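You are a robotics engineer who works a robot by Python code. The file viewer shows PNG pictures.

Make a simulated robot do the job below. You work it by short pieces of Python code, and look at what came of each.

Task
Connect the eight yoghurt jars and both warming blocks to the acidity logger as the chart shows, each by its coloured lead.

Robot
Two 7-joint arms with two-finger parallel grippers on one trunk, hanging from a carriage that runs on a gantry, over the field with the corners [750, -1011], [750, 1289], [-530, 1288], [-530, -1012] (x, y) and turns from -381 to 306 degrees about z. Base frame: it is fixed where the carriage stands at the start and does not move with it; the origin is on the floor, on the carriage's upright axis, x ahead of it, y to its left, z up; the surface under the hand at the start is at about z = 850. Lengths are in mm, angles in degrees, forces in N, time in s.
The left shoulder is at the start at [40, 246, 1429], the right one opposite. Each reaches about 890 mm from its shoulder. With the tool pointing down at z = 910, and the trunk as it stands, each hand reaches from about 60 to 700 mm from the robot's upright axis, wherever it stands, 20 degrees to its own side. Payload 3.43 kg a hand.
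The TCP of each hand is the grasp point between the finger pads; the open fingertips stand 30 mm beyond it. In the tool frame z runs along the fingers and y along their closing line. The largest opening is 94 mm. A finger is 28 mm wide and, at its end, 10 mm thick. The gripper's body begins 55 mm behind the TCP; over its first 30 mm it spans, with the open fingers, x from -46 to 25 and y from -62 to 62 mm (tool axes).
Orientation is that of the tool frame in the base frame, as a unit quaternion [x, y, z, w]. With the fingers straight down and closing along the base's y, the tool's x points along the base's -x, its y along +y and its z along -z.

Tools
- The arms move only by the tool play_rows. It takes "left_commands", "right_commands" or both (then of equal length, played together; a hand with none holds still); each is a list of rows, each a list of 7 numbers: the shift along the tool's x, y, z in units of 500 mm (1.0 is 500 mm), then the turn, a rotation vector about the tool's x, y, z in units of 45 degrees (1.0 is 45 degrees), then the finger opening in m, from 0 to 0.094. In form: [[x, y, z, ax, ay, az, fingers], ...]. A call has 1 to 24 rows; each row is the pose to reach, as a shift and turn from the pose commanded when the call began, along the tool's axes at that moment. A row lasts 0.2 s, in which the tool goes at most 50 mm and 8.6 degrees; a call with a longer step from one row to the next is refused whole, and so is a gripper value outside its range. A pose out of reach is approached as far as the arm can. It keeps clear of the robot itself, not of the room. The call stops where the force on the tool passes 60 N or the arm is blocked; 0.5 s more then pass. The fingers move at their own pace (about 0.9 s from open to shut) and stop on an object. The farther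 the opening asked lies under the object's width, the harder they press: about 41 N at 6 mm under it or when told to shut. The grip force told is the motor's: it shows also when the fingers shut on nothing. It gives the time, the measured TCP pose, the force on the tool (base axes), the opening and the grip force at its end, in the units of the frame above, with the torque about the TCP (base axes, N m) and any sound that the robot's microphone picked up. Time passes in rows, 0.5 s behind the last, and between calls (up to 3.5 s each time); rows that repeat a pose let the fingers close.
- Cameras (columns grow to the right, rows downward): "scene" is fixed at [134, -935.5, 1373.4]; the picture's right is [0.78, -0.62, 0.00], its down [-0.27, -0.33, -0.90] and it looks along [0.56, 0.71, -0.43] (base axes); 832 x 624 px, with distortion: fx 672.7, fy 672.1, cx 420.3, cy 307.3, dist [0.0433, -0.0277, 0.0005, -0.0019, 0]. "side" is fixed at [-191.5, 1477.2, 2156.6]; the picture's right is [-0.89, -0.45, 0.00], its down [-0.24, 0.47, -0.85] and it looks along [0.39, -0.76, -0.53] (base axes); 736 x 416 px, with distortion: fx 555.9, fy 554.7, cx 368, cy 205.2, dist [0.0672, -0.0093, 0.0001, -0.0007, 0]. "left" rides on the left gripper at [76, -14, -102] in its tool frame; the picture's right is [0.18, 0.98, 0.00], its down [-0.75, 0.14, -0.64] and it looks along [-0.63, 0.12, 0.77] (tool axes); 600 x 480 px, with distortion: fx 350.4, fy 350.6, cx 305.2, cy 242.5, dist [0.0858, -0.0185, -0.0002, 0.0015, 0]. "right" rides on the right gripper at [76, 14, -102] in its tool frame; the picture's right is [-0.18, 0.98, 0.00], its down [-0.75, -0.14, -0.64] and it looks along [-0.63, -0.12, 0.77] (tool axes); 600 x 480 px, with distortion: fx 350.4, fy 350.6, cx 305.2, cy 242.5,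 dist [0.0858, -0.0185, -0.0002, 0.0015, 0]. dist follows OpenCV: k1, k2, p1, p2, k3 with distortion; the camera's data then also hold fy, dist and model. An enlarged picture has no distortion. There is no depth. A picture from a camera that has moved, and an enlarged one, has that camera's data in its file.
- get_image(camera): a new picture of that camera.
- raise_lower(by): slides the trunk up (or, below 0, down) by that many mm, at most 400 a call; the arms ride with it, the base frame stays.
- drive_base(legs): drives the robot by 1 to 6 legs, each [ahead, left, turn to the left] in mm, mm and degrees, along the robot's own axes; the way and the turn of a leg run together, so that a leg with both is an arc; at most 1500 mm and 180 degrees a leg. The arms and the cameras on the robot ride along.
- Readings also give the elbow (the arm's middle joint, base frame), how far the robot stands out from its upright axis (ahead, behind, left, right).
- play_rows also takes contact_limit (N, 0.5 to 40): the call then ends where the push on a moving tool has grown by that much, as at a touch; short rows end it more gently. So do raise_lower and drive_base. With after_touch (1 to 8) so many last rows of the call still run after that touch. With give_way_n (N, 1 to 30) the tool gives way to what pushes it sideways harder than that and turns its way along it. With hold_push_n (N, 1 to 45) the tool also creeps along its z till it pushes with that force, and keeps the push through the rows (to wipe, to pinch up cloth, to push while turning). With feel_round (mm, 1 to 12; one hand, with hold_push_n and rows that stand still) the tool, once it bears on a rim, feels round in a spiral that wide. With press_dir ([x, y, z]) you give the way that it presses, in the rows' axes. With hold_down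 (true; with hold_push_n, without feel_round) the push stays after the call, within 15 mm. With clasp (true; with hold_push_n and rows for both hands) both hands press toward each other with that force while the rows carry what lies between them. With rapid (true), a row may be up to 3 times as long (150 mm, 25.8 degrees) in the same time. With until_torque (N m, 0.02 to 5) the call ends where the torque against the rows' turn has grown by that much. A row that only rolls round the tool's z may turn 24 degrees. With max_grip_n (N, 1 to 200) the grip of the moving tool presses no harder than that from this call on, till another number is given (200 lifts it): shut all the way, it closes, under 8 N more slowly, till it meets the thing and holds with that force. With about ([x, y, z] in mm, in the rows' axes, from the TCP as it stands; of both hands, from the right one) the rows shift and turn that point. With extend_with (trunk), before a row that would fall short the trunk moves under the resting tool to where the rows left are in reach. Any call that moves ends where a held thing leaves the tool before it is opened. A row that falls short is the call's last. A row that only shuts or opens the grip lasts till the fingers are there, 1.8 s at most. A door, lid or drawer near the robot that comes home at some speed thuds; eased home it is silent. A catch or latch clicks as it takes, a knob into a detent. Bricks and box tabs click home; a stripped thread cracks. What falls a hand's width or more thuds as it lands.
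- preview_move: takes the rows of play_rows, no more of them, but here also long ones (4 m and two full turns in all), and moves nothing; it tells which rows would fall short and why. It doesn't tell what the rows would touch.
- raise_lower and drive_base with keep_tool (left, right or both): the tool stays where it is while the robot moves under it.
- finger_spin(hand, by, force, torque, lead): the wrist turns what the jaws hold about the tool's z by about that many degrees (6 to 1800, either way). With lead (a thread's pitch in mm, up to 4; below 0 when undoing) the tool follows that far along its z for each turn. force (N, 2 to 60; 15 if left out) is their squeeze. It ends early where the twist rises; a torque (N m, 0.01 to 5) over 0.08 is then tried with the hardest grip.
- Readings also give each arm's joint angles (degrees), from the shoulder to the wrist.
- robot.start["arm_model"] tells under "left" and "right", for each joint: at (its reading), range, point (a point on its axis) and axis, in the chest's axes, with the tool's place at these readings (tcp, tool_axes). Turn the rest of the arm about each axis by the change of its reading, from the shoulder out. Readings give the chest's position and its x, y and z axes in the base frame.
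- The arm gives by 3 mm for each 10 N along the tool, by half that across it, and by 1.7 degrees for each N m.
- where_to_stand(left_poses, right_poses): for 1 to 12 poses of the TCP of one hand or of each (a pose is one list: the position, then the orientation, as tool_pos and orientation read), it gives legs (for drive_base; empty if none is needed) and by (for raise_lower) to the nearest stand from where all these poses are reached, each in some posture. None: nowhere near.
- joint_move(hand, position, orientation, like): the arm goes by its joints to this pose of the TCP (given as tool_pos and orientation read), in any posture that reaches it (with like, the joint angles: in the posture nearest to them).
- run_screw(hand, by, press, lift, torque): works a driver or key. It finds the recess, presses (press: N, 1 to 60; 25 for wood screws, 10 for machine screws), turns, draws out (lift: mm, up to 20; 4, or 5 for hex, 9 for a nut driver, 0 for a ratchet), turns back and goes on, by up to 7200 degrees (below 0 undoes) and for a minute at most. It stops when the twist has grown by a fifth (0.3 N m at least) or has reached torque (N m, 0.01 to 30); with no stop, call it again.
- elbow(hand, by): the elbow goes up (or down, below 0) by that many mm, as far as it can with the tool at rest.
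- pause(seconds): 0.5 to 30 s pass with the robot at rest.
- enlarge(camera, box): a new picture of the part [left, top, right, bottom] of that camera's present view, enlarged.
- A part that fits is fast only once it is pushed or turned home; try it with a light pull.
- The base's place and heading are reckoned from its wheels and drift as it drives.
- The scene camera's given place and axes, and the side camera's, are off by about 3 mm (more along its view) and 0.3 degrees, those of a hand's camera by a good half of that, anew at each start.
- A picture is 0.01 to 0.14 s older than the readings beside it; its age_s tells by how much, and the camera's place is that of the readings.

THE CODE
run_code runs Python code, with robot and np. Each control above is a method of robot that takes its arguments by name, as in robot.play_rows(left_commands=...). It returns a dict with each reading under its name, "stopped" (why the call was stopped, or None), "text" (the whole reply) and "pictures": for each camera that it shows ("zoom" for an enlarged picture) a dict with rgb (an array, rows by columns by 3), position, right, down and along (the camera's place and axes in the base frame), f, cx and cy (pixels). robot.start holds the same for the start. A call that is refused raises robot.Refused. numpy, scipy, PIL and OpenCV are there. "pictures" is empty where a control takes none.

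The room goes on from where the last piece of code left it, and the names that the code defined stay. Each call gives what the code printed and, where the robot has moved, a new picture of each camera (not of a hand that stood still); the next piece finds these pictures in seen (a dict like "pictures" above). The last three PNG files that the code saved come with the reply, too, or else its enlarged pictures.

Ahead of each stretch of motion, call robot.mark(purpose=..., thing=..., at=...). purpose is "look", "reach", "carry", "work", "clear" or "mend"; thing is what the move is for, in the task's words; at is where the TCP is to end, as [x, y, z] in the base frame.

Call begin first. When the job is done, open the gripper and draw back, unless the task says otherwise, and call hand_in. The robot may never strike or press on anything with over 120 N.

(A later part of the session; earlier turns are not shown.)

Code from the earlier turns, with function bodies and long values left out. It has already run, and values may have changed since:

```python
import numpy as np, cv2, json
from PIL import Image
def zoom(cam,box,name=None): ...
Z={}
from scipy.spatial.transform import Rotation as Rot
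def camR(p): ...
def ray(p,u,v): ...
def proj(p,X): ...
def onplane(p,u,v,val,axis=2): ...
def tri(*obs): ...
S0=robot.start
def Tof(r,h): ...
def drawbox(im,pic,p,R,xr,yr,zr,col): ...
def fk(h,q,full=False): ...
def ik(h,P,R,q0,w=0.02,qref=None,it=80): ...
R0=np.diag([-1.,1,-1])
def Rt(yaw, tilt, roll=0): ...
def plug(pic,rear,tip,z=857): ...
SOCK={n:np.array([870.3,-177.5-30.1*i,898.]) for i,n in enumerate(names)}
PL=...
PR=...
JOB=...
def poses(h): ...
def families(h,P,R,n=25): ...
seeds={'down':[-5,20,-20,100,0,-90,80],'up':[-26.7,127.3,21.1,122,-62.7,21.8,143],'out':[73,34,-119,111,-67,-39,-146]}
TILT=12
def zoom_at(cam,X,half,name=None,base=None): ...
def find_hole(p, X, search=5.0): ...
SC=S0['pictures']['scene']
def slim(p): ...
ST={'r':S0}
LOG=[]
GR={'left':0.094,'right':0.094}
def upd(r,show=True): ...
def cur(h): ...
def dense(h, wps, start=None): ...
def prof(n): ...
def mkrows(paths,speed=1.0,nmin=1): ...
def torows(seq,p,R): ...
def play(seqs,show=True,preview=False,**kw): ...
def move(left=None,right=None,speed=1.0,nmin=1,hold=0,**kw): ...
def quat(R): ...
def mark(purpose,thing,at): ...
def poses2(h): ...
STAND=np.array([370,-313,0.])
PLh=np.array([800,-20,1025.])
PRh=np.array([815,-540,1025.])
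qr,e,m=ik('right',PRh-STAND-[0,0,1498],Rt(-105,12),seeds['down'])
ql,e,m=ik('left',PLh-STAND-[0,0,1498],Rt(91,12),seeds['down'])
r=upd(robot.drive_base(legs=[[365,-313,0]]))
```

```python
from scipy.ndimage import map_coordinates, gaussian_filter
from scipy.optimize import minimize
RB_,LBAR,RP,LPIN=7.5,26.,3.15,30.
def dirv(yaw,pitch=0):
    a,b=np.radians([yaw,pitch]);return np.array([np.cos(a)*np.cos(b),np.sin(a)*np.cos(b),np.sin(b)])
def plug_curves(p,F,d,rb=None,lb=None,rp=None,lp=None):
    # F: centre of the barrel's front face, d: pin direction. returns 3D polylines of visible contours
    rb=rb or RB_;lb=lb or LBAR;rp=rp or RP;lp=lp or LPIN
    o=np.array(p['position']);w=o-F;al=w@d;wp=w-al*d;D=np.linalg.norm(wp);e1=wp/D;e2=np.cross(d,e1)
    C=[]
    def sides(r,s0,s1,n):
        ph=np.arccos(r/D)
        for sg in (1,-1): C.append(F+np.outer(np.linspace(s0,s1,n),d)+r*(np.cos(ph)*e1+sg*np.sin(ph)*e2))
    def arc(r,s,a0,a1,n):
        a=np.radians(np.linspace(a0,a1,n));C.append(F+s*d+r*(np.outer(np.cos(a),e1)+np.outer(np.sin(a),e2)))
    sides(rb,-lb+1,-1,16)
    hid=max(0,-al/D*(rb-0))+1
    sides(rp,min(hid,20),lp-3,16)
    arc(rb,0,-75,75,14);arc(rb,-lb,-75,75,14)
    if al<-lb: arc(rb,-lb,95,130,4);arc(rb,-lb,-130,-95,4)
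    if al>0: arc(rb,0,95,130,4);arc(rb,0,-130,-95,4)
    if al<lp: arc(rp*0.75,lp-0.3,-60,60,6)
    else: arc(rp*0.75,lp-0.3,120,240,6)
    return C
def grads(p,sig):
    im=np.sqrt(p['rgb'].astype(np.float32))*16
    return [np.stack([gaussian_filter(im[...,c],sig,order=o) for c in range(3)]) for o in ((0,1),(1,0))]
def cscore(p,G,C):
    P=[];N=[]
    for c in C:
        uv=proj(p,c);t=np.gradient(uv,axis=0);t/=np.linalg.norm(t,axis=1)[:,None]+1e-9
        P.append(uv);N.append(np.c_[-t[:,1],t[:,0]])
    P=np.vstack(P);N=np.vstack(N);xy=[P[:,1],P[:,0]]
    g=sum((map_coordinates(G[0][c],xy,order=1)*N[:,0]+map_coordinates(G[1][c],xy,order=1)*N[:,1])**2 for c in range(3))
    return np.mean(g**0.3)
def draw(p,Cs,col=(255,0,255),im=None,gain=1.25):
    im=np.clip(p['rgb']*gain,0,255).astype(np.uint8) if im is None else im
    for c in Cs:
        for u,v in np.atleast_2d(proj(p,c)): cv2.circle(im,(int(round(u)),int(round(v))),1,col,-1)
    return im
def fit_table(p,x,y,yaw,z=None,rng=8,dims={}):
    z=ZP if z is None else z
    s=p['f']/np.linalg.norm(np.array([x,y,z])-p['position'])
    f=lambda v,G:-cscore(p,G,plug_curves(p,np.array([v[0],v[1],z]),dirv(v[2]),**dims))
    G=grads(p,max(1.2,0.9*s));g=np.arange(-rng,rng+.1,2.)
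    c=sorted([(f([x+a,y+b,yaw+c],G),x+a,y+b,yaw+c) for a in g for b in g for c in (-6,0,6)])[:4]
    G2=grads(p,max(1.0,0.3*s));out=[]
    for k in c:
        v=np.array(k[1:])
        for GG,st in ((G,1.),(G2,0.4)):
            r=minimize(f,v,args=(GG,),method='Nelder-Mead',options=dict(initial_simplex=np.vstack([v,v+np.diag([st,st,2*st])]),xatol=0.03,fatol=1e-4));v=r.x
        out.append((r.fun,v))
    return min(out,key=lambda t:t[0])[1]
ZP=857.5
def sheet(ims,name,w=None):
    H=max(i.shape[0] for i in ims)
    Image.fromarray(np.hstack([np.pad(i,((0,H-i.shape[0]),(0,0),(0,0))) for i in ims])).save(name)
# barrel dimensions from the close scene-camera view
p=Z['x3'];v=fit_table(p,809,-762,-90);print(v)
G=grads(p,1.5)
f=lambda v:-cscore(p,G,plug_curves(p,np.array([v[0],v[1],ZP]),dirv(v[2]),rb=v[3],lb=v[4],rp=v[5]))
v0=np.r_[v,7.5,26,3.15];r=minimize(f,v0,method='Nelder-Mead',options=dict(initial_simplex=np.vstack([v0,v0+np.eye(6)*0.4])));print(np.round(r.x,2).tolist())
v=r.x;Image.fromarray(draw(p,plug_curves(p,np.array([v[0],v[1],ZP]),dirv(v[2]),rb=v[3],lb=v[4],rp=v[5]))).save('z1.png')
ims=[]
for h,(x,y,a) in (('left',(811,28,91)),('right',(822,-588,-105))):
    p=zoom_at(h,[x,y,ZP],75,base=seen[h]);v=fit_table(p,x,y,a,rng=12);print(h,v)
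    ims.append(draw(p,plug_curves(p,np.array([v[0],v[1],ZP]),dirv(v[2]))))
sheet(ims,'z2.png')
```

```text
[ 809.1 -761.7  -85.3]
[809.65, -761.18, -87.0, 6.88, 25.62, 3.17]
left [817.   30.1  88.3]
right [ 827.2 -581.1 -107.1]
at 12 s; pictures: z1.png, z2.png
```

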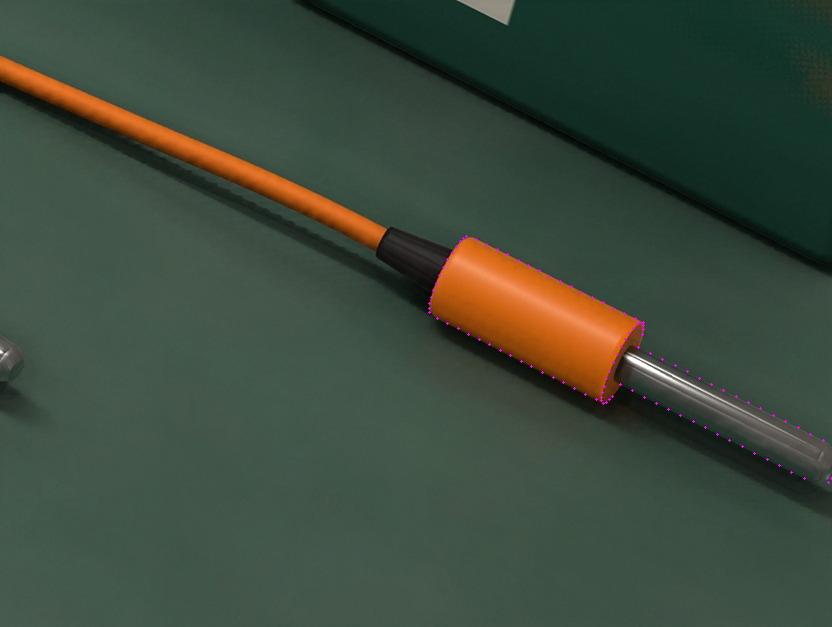

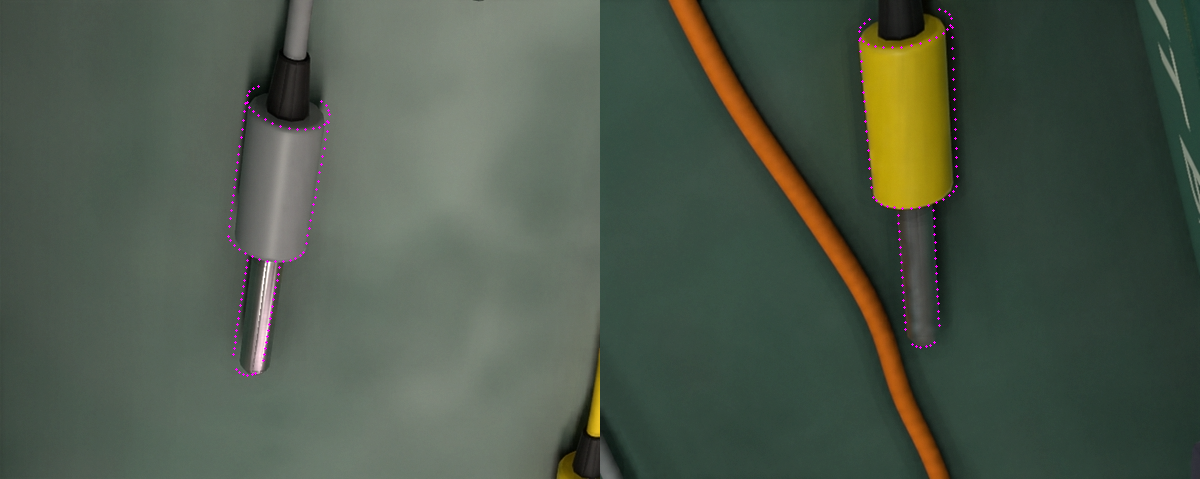

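```python
RB_,LBAR,RP,LPIN=6.95,25.8,3.05,30.;ZP=857.
for h,(x,y,a) in (('left',(816,30,90)),('right',(827,-581,-107))):
    p=zoom_at(h,[x,y,ZP],75,base=seen[h]);v=fit_table(p,x,y,a,rng=4);print(h,v)
for h,k in (('left','C'),('right','E')):
    p=zoom_at(h,SOCK[k],90,base=seen[h]);f=find_hole(p,SOCK[k]+[4,0,2],search=9);print(h,k,f)
    if f is not None: print(onplane(p,*f[0],970,2))
    Image.fromarray(p['rgb']).save(h+'.png')
ims=[]
for h in ['left','right']:
    P,R=cur(h);p=zoom_at('scene',P-R[:,2]*50+R[:,0]*20,75 if h=='left' else 110,base=SC)
    im=np.clip(p['rgb']*1.9,0,255).astype(np.uint8)
    drawbox(im,p,P,R,(-25,25),(-50,50),(-100,-55),(255,0,0))
    drawbox(im,p,P,R,(60,100),np.array((-20,20))+(14 if h=='right' else -14),(-130,-90),(0,255,0))
    ims.append(im)
sheet(ims,'z1.png')
```

```text
left [817.2  30.7  89.2]
right [ 826.9 -581.6 -106.3]
left C (array([275.6, 236.2]), np.float64(3.73063699124606))
[889.6 -25.6 970. ]
right E None
at 12 s; pictures: left.png, right.png, z1.png
```

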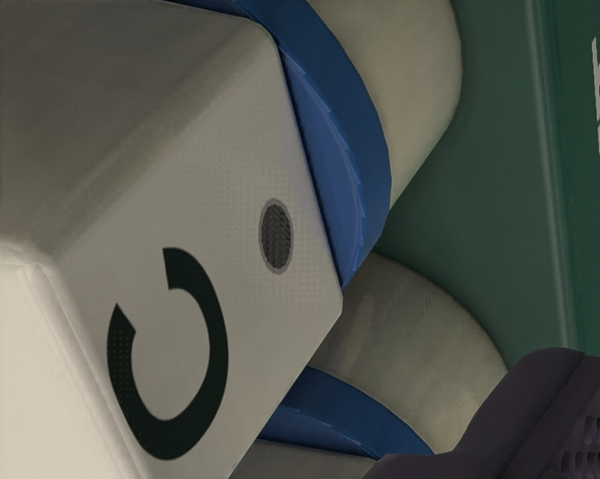

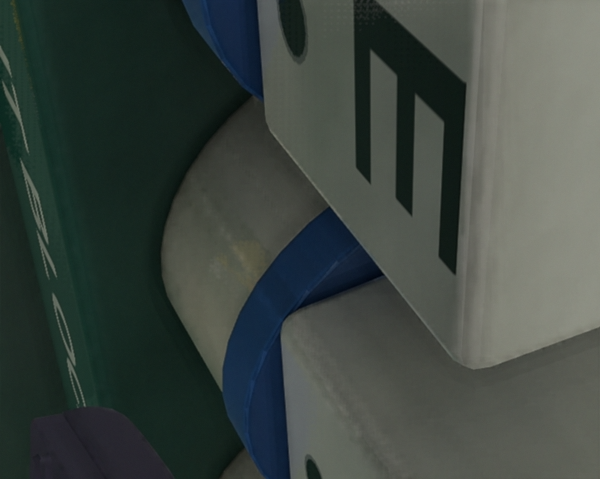

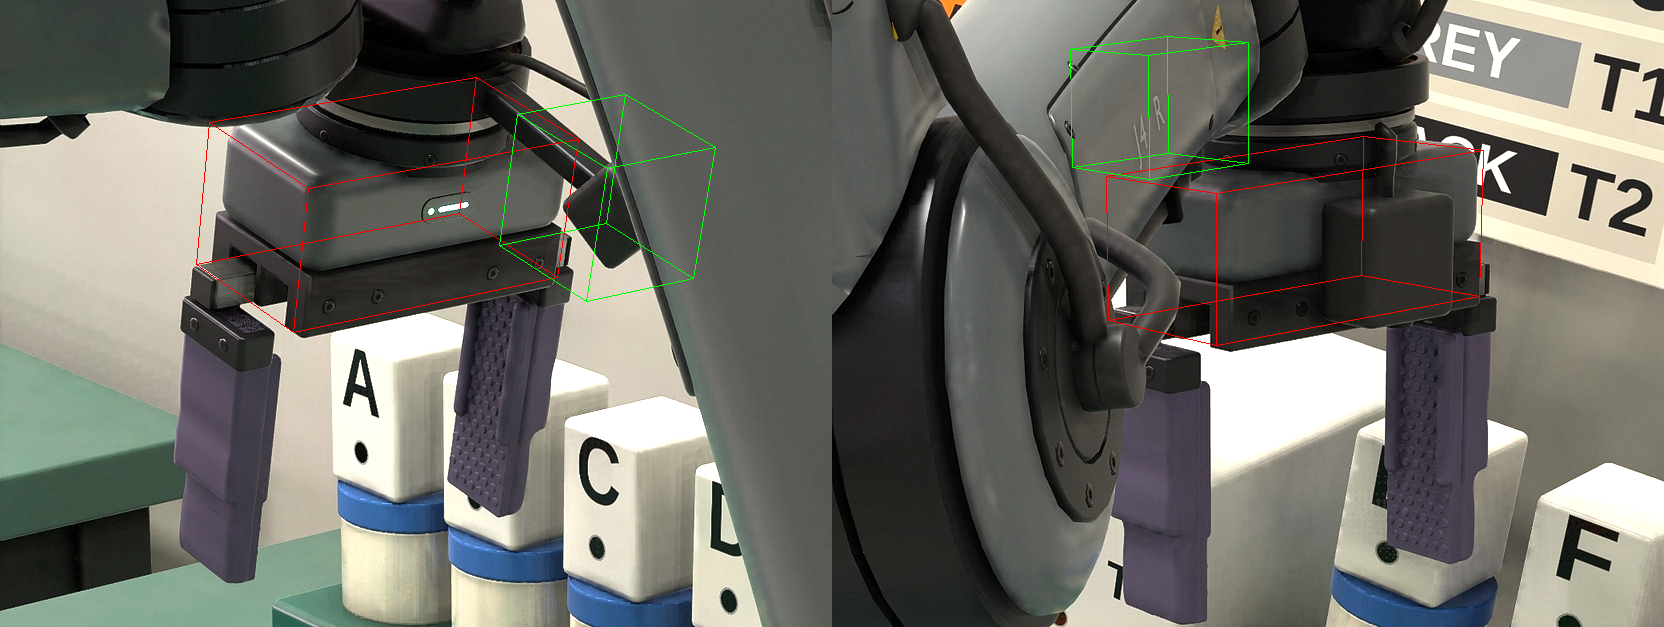

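```python
print([onplane(p_,*q,z) for p_ in [zoom_at('right',SOCK['E'],90,base=seen['right'])] for q,z in (((291,22),970),((291,22),967),((224,370),943),((224,370),946),((162,260),908))])
TILT=10
BACK=19.5   # finger middle behind the barrel's front face
def grasp_pose(x,y,yaw,tilt=None,roll=0,hyaw=None,gap=1.0,op=24):
    tilt=TILT if tilt is None else tilt
    R=Rt(yaw if hyaw is None else hyaw,tilt,roll)
    G=np.array([x,y,ZP])-BACK*dirv(yaw)
    cs=np.array([[a,b,30.] for a in (-14,14) for b in (-op/2-9,op/2+9)])@R.T
    zt=ZT+gap-cs[:,2].min()
    t=(ZP-zt)/R[2,2]
    return G-R[:,2]*t,R,t
ZT=850.
gl=grasp_pose(817.2,30.7,89.2);gr=grasp_pose(825.9,-581.6,-106.3,roll=3,hyaw=-91,op=26)
print(gl,gr)
print('right housing max x',(gr[0]+np.array([[a,b,-55] for a in (-25,25) for b in (-50,50)])@gr[1].T))
```

```text
[array([ 887.5, -531.1,  970. ]), array([ 888.4, -532.7,  967. ]), array([ 883.8, -593.6,  943. ]), array([ 883.1, -591.1,  946. ]), array([ 884.5, -594.6,  908. ])]
(array([816.9,   6.6, 883. ]), array([[-0. , -1. ,  0. ],
       [-1. ,  0. ,  0.2],
       [-0.2,  0. , -1. ]]), np.float64(26.376018058604064)) (array([ 830. , -558.1,  884.1]), array([[ 0. ,  1. ,  0. ],
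       [ 1. , -0. , -0.2],
       [-0.2,  0.1, -1. ]]), np.float64(27.538414541306427))
right housing max x [[ 776.8 -572.2  939.9]
 [ 876.6 -574.   945.1]
 [ 778.1 -523.   931.2]
 [ 878.  -524.7  936.5]]
at 12 s; pictures: 050_zoom.png
```

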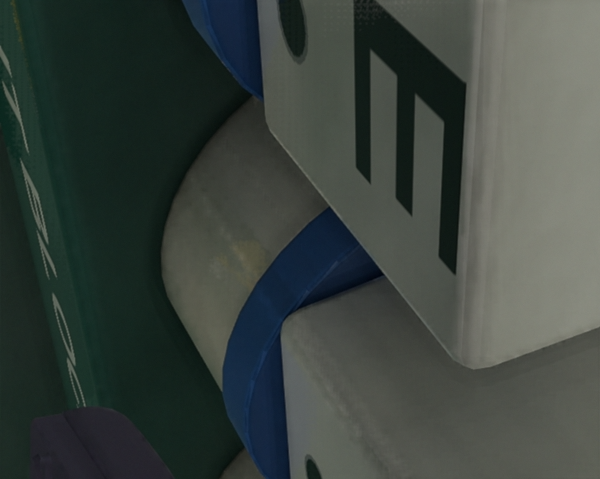

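```python
gr=grasp_pose(825.9,-581.6,-106.3,roll=4,hyaw=-91,op=26)
UP=np.array([0,0,1.])
mark('reach','grey and yellow leads',gl[0])
GR['left']=0.026;GR['right']=0.028
Rm=Rot.from_matrix([cur('right')[1],gr[1]]).mean().as_matrix()
move(left=[(gl[0]+35*UP,gl[1],0.026)],right=[([808,-551,975],Rm,0.028),(gr[0]+35*UP+[-3,0,0],gr[1],0.028)],nmin=8)
def look_plug(h,x,y,a,rng=4,half=100):
    p=zoom_at(h,np.array([x,y,ZP])+3*dirv(a),half);v=fit_table(p,x,y,a,rng=rng)
    return v,draw(p,plug_curves(p,np.array([v[0],v[1],ZP]),dirv(v[2]))),p
vl,i1,_=look_plug('left',817.2,30.7,89.2);vr,i2,_=look_plug('right',826.9,-581.6,-106.3)
print(vl,vr);sheet([i1,i2],'z1.png')
```

```text
t=14.3 stopped=None
 left: [817.3   4.9 918.5] yaw 89.1 roll -0.1 tilt 10.1 F [-0.2, 0.4, -0.5] w 26.4 g 0.1 q [4.9, 8.1, -5.8, 80.4, 16.8, -85.2, 78.1]
 right: [ 828.8 -559.6  921.7] yaw -91.1 roll 4.0 tilt 10.4 F [0.1, 0.5, 0.6] w 27.5 g 0.1 q [6.8, 7.4, -18.2, 80.5, 17.2, -83.8, 91.4] {"left joints allow a turn about the tool's z of": [360.0, -150.0], "right joints allow a turn about the tool's z of": [120.0, -360.0]}
[815.7  31.   89.8] [ 825.7 -582.4 -106.3]
at 14 s; pictures: scene, right, left, side, z1.png
```

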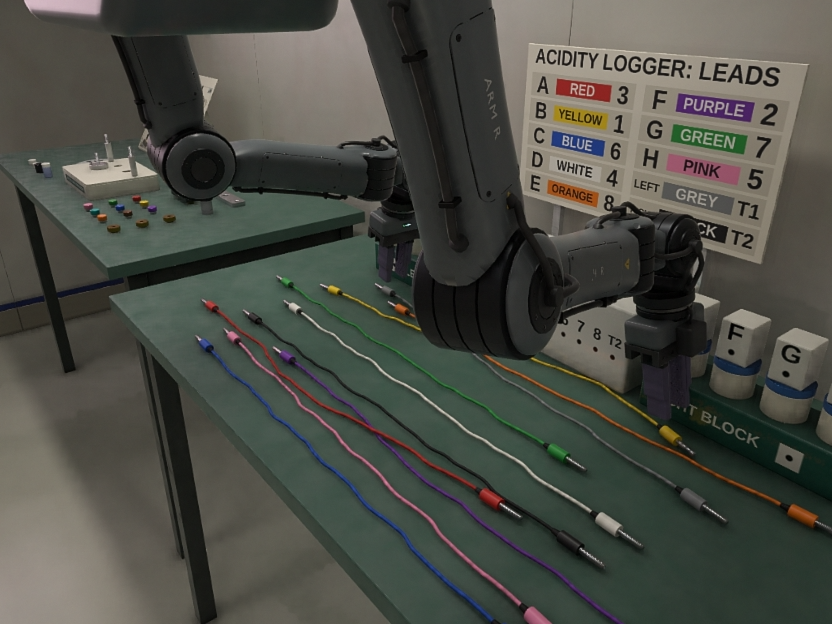

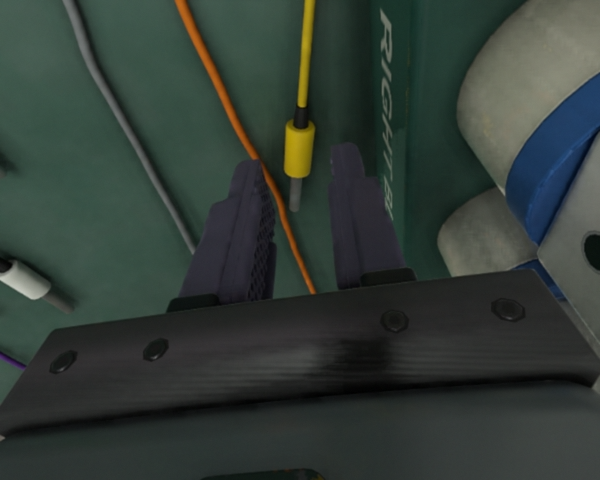

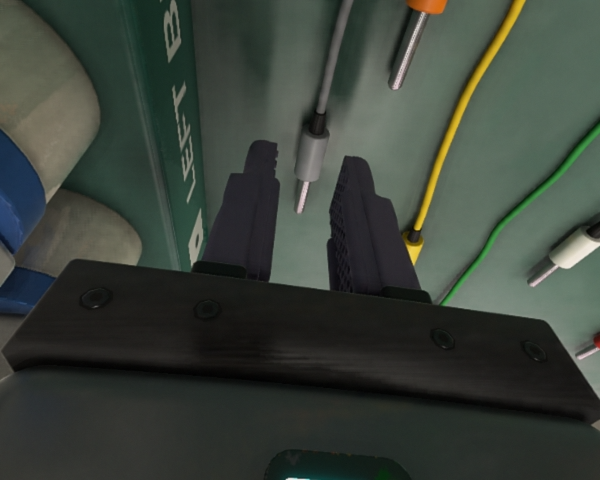

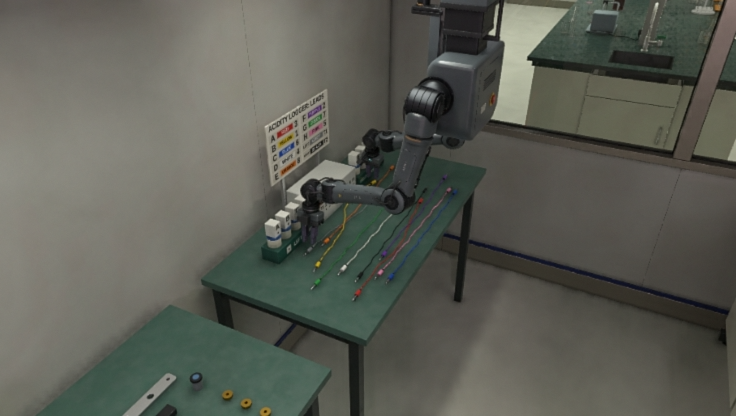

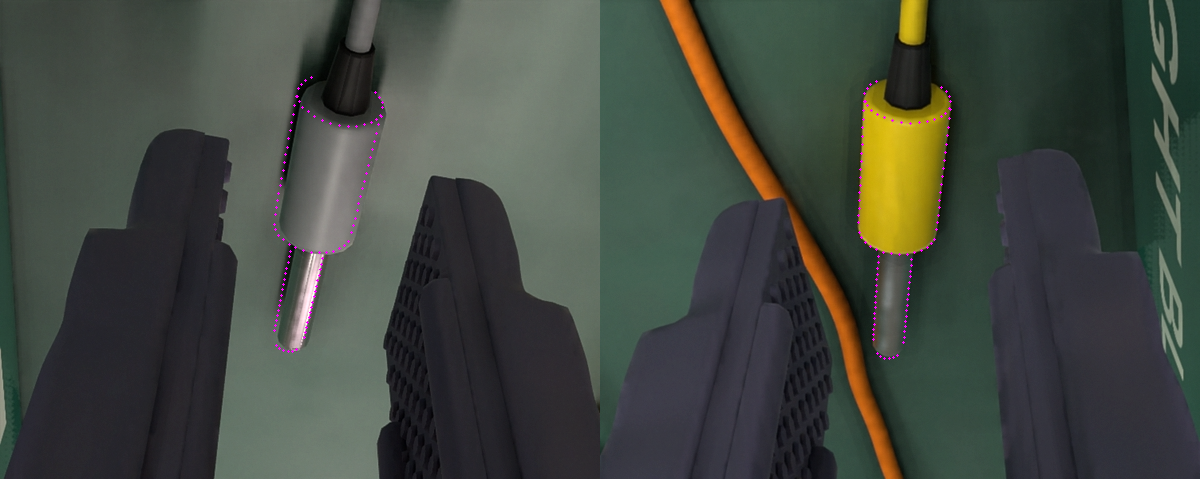

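```python
ims=[]
for h in ['left','right']:
    P,R=cur(h);w=ST['r'][h+'_width'];p=zoom_at(h,P+R[:,2]*20,100)
    im=np.clip(p['rgb']*1.8,0,255).astype(np.uint8)
    for s in (-1,1): drawbox(im,p,P,R,(-14,14),(s*w/2,s*(w/2+10)),(0,30),(0,255,0))
    ims.append(im)
sheet(ims,'z1.png')
gl=grasp_pose(815.3,31,89.8,gap=-1.5);gr=grasp_pose(825.2,-582.4,-106.3,roll=4,hyaw=-91,op=26,gap=-1.5)
print(gl[0],gr[0])
move(left=[(gl[0],gl[1])],right=[(gr[0],gr[1])],nmin=8,contact_limit=4)
print(ST['r']['text'])
```

```text
[815.2   7.4 880.5] [ 829.  -559.2  881.9]
t=16.5 stopped=stopped in row 8 (right hand): the force on the tool changed by as much as was asked; the commanded pose now lies on the row's line, as far along as the tool got
 left: [816.2   8.3 884.5] yaw 89.8 roll 0.0 tilt 10.1 F [-0.2, 0.1, 0.0] w 26.4 g 0.0 q [5.8, 6.6, -4.6, 73.8, 16.4, -79.5, 77.9]
 right: [ 826.9 -558.1  887. ] yaw -90.6 roll 4.0 tilt 9.8 F [0.2, 0.5, 2.0] w 27.7 g 0.5 q [7.3, 5.4, -16.4, 73.9, 16.1, -77.6, 90.6] {"left joints allow a turn about the tool's z of": [360.0, -120.0], "right joints allow a turn about the tool's z of": [90.0, -360.0], 'stopped in row 8 (right hand)': "the force on the tool changed by as much as was asked; the commanded pose now lies on the row's line, as far along as the tool got"}
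time_s: 16.5
left_tool_pos: [816.2, 8.3, 884.5]
left_orientation: [-0.703, 0.706, 0.062, 0.062]
left_force: [-0.2, 0.1, 0.0]
left_wrist_torque: [-0.06, -0.01, 0.02]
left_width: 26.4
left_grasp_force: 0.0
left_joint angles: [5.8, 6.6, -4.6, 73.8, 16.4, -79.5, 77.9]
left_elbow: [468.4, -34.4, 1167.7]
right_tool_pos: [826.9, -558.1, 887.0]
right_orientation: [0.71, 0.698, -0.036, 0.085]
right_force: [0.2, 0.5, 2.0]
right_wrist_torque: [0.03, 0.04, 0.0]
right_width: 27.7
right_grasp_force: 0.5
right_joint angles: [7.3, 5.4, -16.4, 73.9, 16.1, -77.6, 90.6]
right_elbow: [469.7, -585.6, 1168.3]
left joints allow a turn about the tool's z of: [360.0, -120.0]
right joints allow a turn about the tool's z of: [90.0, -360.0]
trunk travel left (down, up): [-652.0, 129.0]
robot x, y, heading: [359.8, -314.5, -0.2]
stands out: [513.0, 94.0, 360.0, 335.0]
chest position: [361.2, -314.2, 1497.1]
chest axes: [[1.0, -0.0076, 0.0], [0.0076, 1.0, -0.0001], [0.0, 0.0001, 1.0]]
stopped in row 8 (right hand): the force on the tool changed by as much as was asked; the commanded pose now lies on the row's line, as far along as the tool got
at 17 s; pictures: scene, right, left, side, z1.png
```

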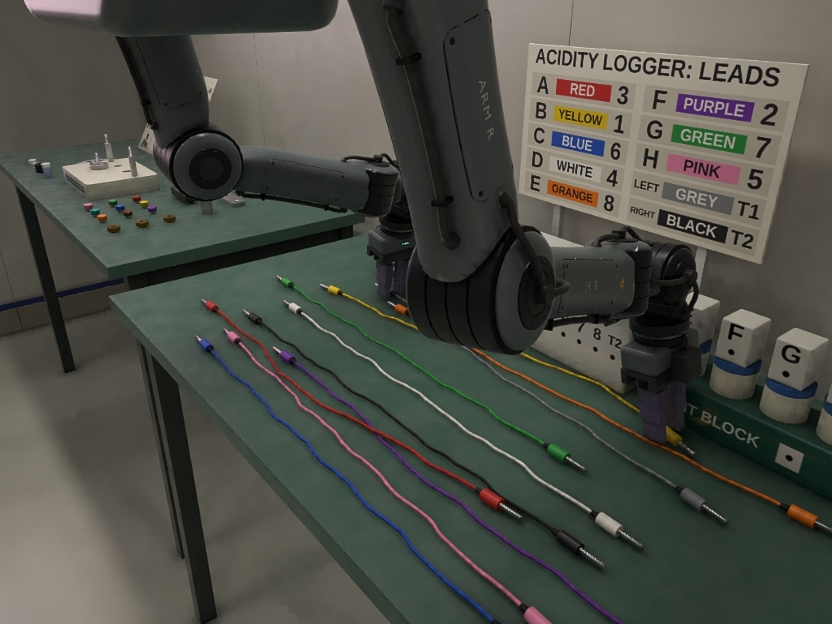

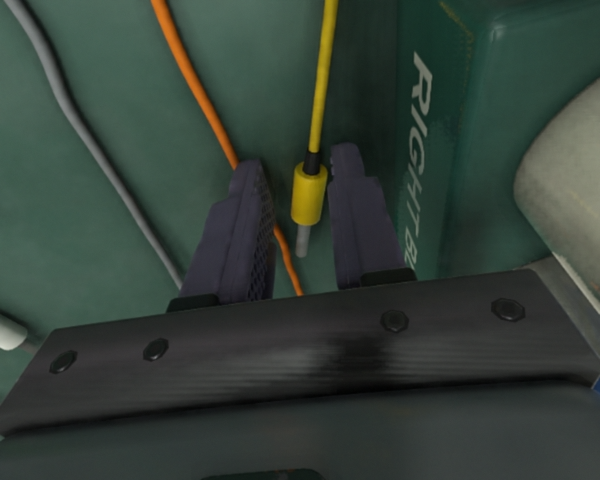

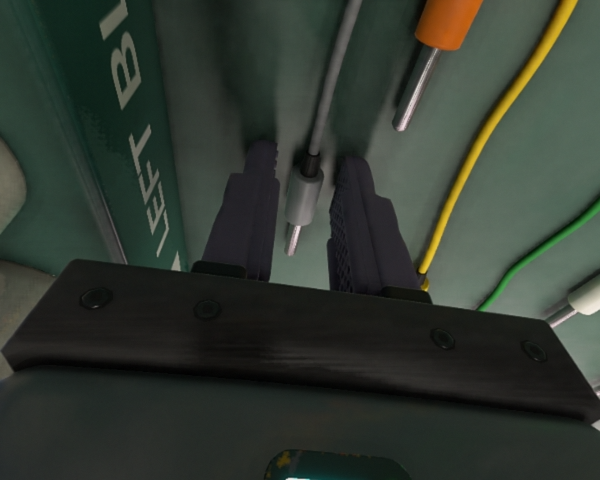

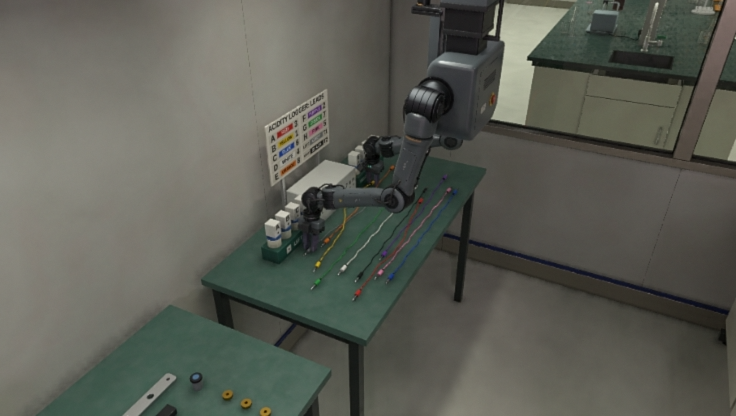

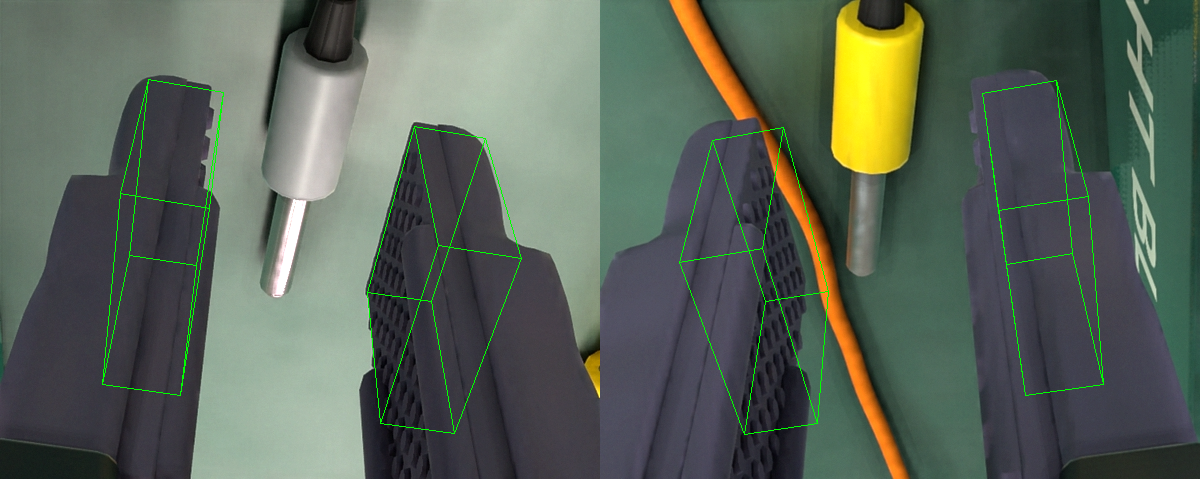

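```python
CAL={'left':np.array([1.1,0.4,0.]),'right':np.array([2.6,1.4,0.])}   # along camera right, down, view
def fix(p,h):
    if h not in CAL: return p
    q=dict(p);q['raw']=np.array(p.get('raw',p['position']));q['position']=q['raw']+camR(p)@CAL[h];return q
def zoom_at(cam,X,half,name=None,base=None):
    p=fix(base if base is not None else robot.get_image(camera=cam)['pictures'][cam],cam)
    u,v=proj(p,X);H,W=p['rgb'].shape[:2]
    hw=half;hh=half*H/W
    l=int(np.clip(round(u-hw),0,W-2*hw));t=int(np.clip(round(v-hh),0,H-2*hh))
    return fix(zoom(cam,[l,t,int(l+2*hw),int(t+2*hh)],name),cam)
vl,i1,p1=look_plug('left',816.5,31,89.8);vr,i2,p2=look_plug('right',828.3,-582.4,-106.3)
print(vl,vr);sheet([i1,i2],'z1.png')
pr=fix(seen['right'],'right')
for q in [(196,88),(215,125),(234,165),(277,230),(289,262),(301,293)]: print(onplane(pr,*q,852.2))
P,R=cur('right');w=27.7
print(P+np.array([[a,b,30] for a in (-14,14) for b in (-w/2,-w/2-10)])@R.T)
```

```text
[815.   29.5  89.9] [ 828.9 -583.7 -106.2]
[ 803.7 -518.1  852.2]
[ 804.6 -532.4  852.2]
[ 805.1 -551.2  852.2]
[ 812.3 -594.6  852.2]
[ 812.2 -622.4  852.2]
[ 812.3 -656.3  852.2]
[[ 814.8 -576.9  858.9]
 [ 804.8 -576.8  858.2]
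 [ 815.4 -549.3  854.2]
 [ 805.5 -549.2  853.5]]
at 17 s; pictures: z1.png
```

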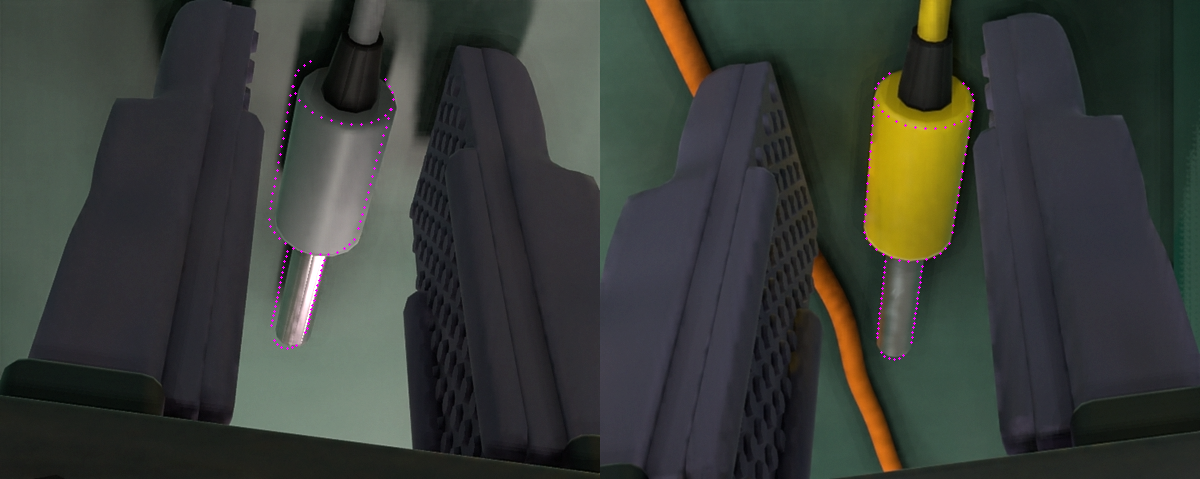

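```python
EST={h:Tof(ST['r'],h) for h in ('left','right')}
def cur(h): return EST[h]
def fuse(h,P,R,k=0.35,along=None):
    p,r=Tof(ST['r'],h);e=p-P
    if np.linalg.norm(e)>4 and along is None: k=1
    Pn=P+k*e
    if along is not None: Pn=Pn+(1-k)*along*(e@along)
    EST[h]=(Pn,Rot.from_rotvec(k*Rot.from_matrix(r@R.T).as_rotvec()).as_matrix()@R);return e
def fix(p,h):
    if h not in CAL: return p
    q=dict(p);pm,rm=Tof(ST['r'],h);pe,re=EST[h];D=re@rm.T;C=D@camR(p)
    q['position']=pe+D@(np.array(p['position'])-pm)+C@CAL[h];q['right'],q['down'],q['along']=C.T
    q['tcp']=(pe.copy(),re.copy());return q
def upd(r,show=True):
    ST['r']=r;LOG.append({k:v for k,v in r.items() if k!='pictures'})
    if show:
        s=f"t={r['time_s']} stopped={r['stopped']}"
        for h in ['left','right']:
            p,R=Tof(r,h);e=Rot.from_matrix(R@R0.T).as_euler('ZXY',degrees=True)
            s+=f"\n {h}: {p} yaw {e[0]:.1f} roll {e[1]:.1f} tilt {-e[2]:.1f} F {r[h+'_force']} T {r[h+'_wrist_torque']} w {r[h+'_width']} g {r[h+'_grasp_force']} q {[round(x) for x in r[h+'_joint angles']]}"
        ex={k:v for k,v in r.items() if k not in S0 and 'allow a turn' not in k and not k.startswith('stopped')}
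        print(s,ex if ex else '')
    return r
def play(seqs,show=True,preview=False,**kw):
    n=len(next(iter(seqs.values())));i=0
    if preview:
        args={h+'_commands':torows(s[::-1][::max(1,int(np.ceil(n/24)))][::-1],*cur(h)) for h,s in seqs.items()}
        t=robot.preview_move(**args)['text'];print(t);return t
    while i<n:
        m=min(24,n-i) if (n-i<=24 or n-i>=36) else (n-i+1)//2
        args={h+'_commands':torows(s[i:i+m],*cur(h)) for h,s in seqs.items()}
        r=robot.play_rows(**args,**kw)
        i+=m;upd(r,show and (i>=n or r['stopped'] is not None))
        for h,s in seqs.items():
            GR[h]=s[i-1][2];d=s[i-1][0]-EST[h][0];L=np.linalg.norm(d)
            if r['stopped'] or 'hold_push_n' in kw or 'give_way_n' in kw:
                straight=L>0.5 and max(np.linalg.norm(np.cross(q[0]-EST[h][0],d/L)) for q in s[i-m:i])<0.5 and Rot.from_matrix(s[i-1][1]@EST[h][1].T).magnitude()<0.02 and 'hold_push_n' not in kw and 'give_way_n' not in kw
                e=fuse(h,s[i-1][0],s[i-1][1],along=d/L) if straight else fuse(h,s[i-1][0],s[i-1][1],k=1)
            else: e=fuse(h,s[i-1][0],s[i-1][1])
            if show and i>=n: print('  ',h,'measured-aim',e)
        if r['stopped']: break
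    return r
gl=grasp_pose(814.3,29.5,89.8,gap=-1.0);gr=grasp_pose(827.9,-583.7,-106.2,roll=4,hyaw=-92,op=21,gap=-1.0)
print(gl[0],gr[0])
P,R=cur('right');GR['right']=0.021
move(left=[(gl[0]+2.5*UP,gl[1])],right=[([gr[0][0],gr[0][1],P[2]+0.7],gr[1],0.021)],nmin=3)
move(left=[(gl[0],gl[1])],right=[(gr[0],gr[1])],nmin=4,contact_limit=4)
```

```text
[814.2   5.8 881. ] [ 831.7 -560.5  882.3]
t=17.7 stopped=None
 left: [813.3   4.  885.9] yaw 89.8 roll 0.0 tilt 10.1 F [0.0, -0.4, 0.3] T [-0.01, 0.0, 0.0] w 26.4 g 0.1 q [6, 7, -5, 74, 17, -80, 78]
 right: [ 833.1 -560.7  887.4] yaw -92.1 roll 4.2 tilt 9.7 F [0.6, 0.0, -0.2] T [0.03, 0.03, -0.03] w 20.6 g 0.0 q [8, 5, -16, 72, 17, -78, 91] 
   left measured-aim [-0.9 -1.8  2.4]
   right measured-aim [ 1.4 -0.2 -0.3]
t=18.9 stopped=None
 left: [815.1   5.2 881.6] yaw 89.8 roll 0.0 tilt 10.1 F [-0.3, -0.8, 1.8] T [-0.07, -0.03, -0.02] w 26.4 g 0.0 q [6, 6, -5, 73, 16, -79, 78]
 right: [ 832.2 -559.5  883.3] yaw -92.1 roll 4.0 tilt 9.8 F [-1.0, 0.9, 1.6] T [0.02, 0.07, 0.02] w 20.6 g 0.6 q [8, 5, -16, 72, 16, -77, 91] 
   left measured-aim [ 0.9 -0.6  0.6]
   right measured-aim [0.5 1.  1. ]
at 19 s; pictures: scene, right, side
```

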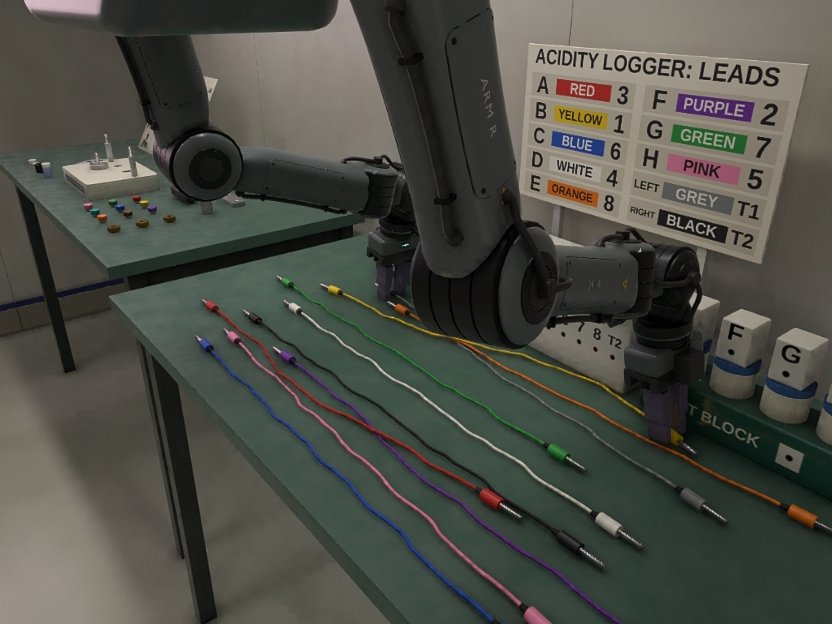

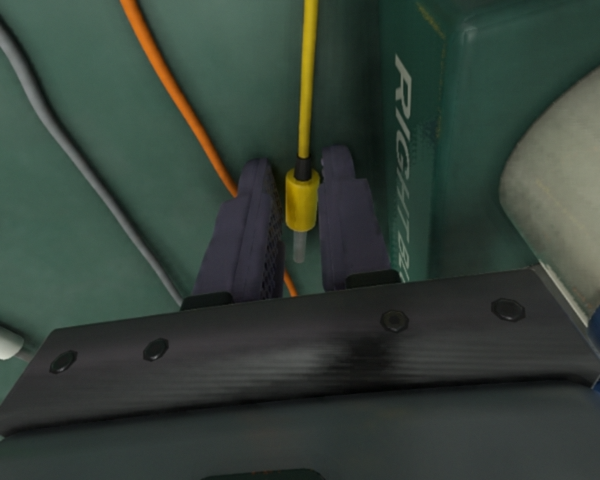

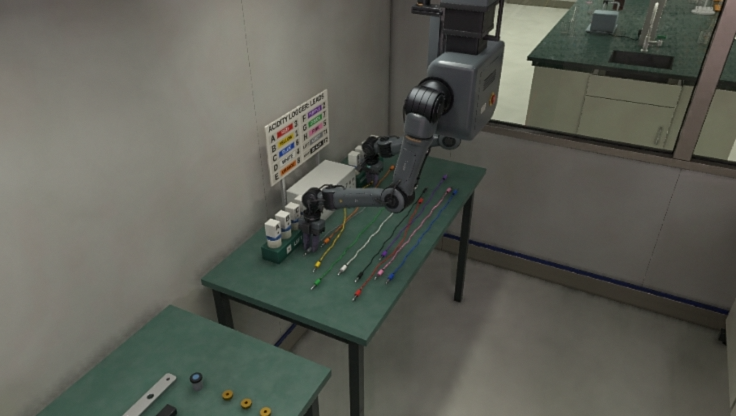

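```python
def grip(hands,w=0.0,dz=0.0,n=1,**kw):
    seqs={h:[(cur(h)[0]+dz*UP,cur(h)[1],w)]*n for h in hands}
    return play(seqs,**kw)
def fit_held(p,F0,d0,free=(0,1,2,3,4),rng=0):
    # fit plug pose in the tool frame: v=(Fx,Fy,Fz,pitch,yaw)
    P,R=p['tcp']
    def mk(v):
        d=Rot.from_euler('yz',[v[3],v[4]],degrees=True).apply([-1,0,0]);return P+R@v[:3],R@d
    v0=np.r_[F0,d0];free=list(free)
    def f(x,G):
        v=v0.copy();v[free]=x;return -cscore(p,G,plug_curves(p,*mk(v)))
    s=p['f']/150;best=[]
    G1=grads(p,0.6*s);G2=grads(p,max(1,0.22*s))
    starts=[v0[free]]+[v0[free]+np.random.default_rng(i).normal(0,1,len(free))*np.array([1.5,.5,1,3,1])[free] for i in range(5)]
    for x in starts:
        for G,st in ((G1,1.),(G2,0.4),(G2,0.2)):
            r=minimize(f,x,args=(G,),method='Nelder-Mead',options=dict(initial_simplex=np.vstack([x,x+st*np.diag(np.array([1,.5,1,2,1])[free])]),xatol=0.03,fatol=1e-4));x=r.x
        best.append((r.fun,x))
    v=v0.copy();v[free]=min(best,key=lambda t:t[0])[1];F,d=mk(v)
    return v,R.T@(F+LPIN*d-P),draw(p,plug_curves(p,F,d),gain=1.5)
grip(['left','right'],0.0,dz=0.4)
ims=[];HELD={}
for h,t in (('left',25.2),('right',26.5)):
    P,R=cur(h);p=zoom_at(h,P+R@[-24,0,28],60)
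    F0=np.array([-19.2,0,t+3.4])
    for fr in [(0,1,3,4),(0,1,2,3,4)]:
        v,tip,im=fit_held(p,F0,[10,0],fr);print(h,v,tip)
    ims.append(im)
sheet(ims,'z1.png')
```

```text
t=19.9 stopped=None
 left: [814.7   5.1 881.6] yaw 89.8 roll -0.1 tilt 10.0 F [1.3, 0.0, 3.2] T [0.01, -0.02, 0.04] w 12.1 g 41.1 q [6, 6, -4, 74, 16, -79, 78]
 right: [ 832.7 -559.3  883.1] yaw -92.1 roll 3.9 tilt 10.2 F [1.4, 0.2, 2.3] T [0.03, -0.03, 0.0] w 12.9 g 41.1 q [9, 5, -16, 71, 17, -77, 91] 
   left measured-aim [ 0.2 -0.5  0. ]
   right measured-aim [0.8 0.8 0.1]
left [-22.    1.3  28.6   3.1  -3.6] [-51.8   3.2  30.2]
left [-30.1   2.1  37.7  -3.1  -4.7] [-59.9   4.6  36.1]
right [-13.1   0.7  29.9  27.1   3.3] [-39.8  -0.8  43.6]
right [-25.7  -2.1  47.3  25.2   1.9] [-52.8  -3.   60.1]
at 20 s; pictures: scene, right, left, side, z1.png
```

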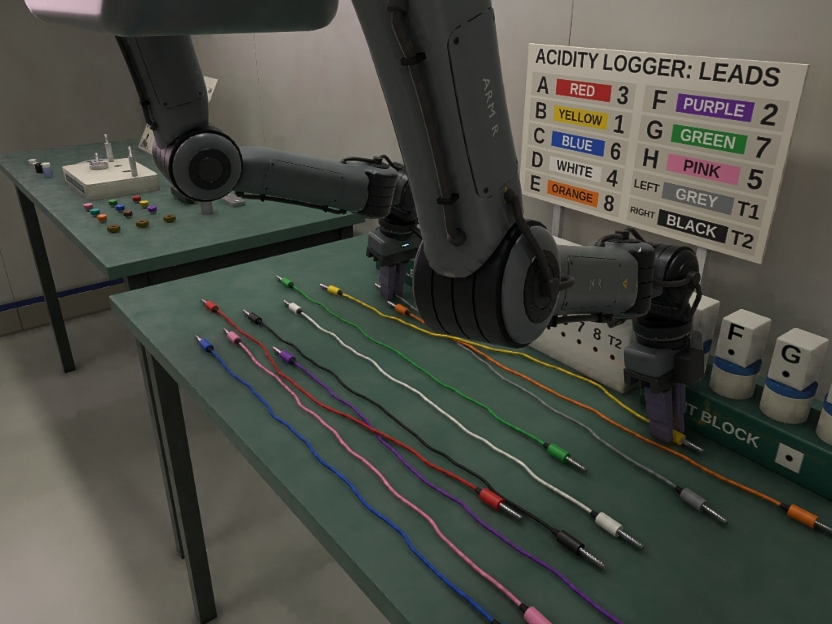

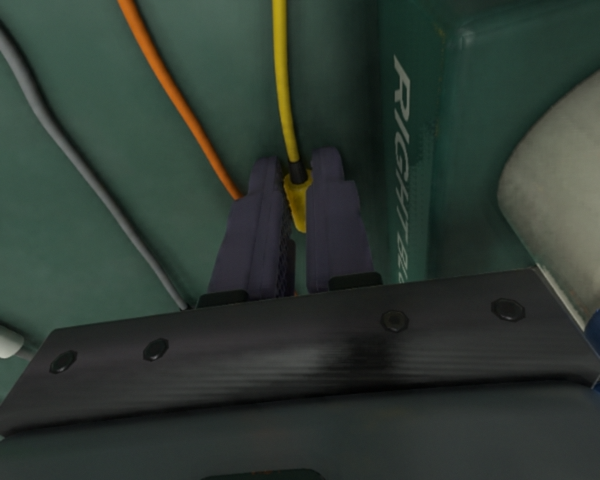

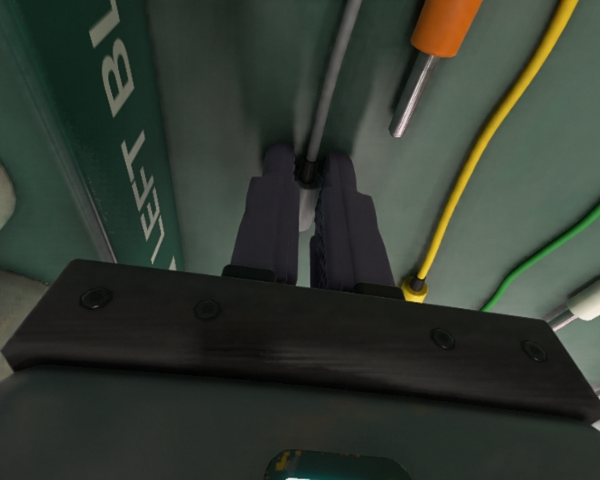

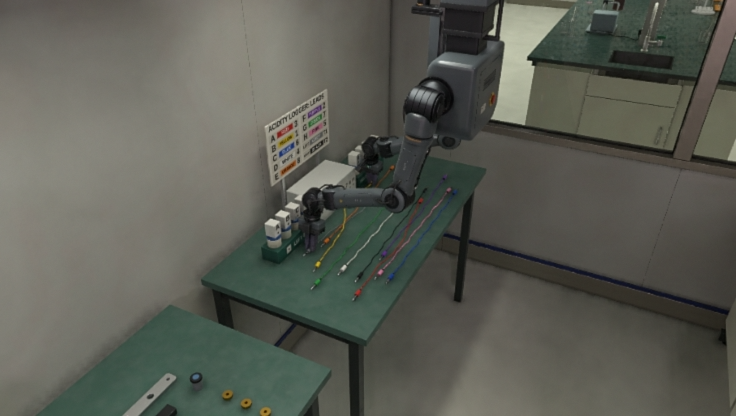

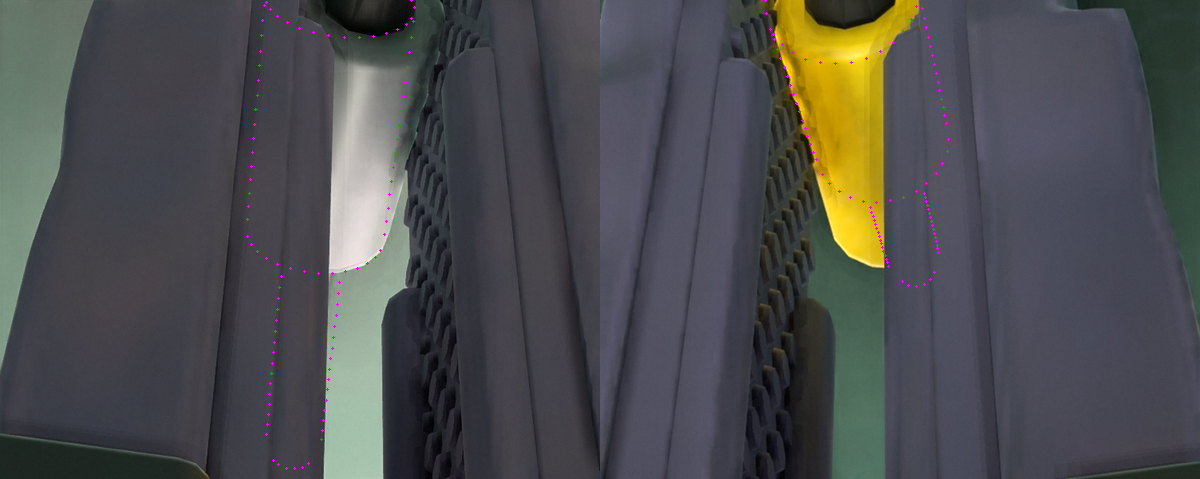

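```python
SD=S0['pictures']['side']
ims=[]
for h,cam,b,hf in (('right','scene',SC,70),('left','scene',SC,50)):
    P,R=cur(h);p=zoom_at(cam,P+R@[-19,0,22],hf,base=b)
    F=P+R@[-19.2,0,28.6 if h=='left' else 29.9];d=R@Rot.from_euler('y',10,degrees=True).apply([-1,0,0])
    im=draw(p,plug_curves(p,F,d),gain=1.6);w=ST['r'][h+'_width']
    for s in (-1,1): drawbox(im,p,P,R,(-14,14),(s*w/2,s*(w/2+10)),(0,30),(0,255,0))
    ims.append(im)
Image.fromarray(ims[0]).save('z1.png');Image.fromarray(ims[1]).save('z2.png')
P,R=cur('left');p=zoom_at('side',P+R@[-19,0,22],45,base=SD);Image.fromarray(np.clip(p['rgb']*1.6,0,255).astype(np.uint8)).save('z3.png')
```

```text
at 20 s; pictures: z1.png, z2.png, z3.png
```

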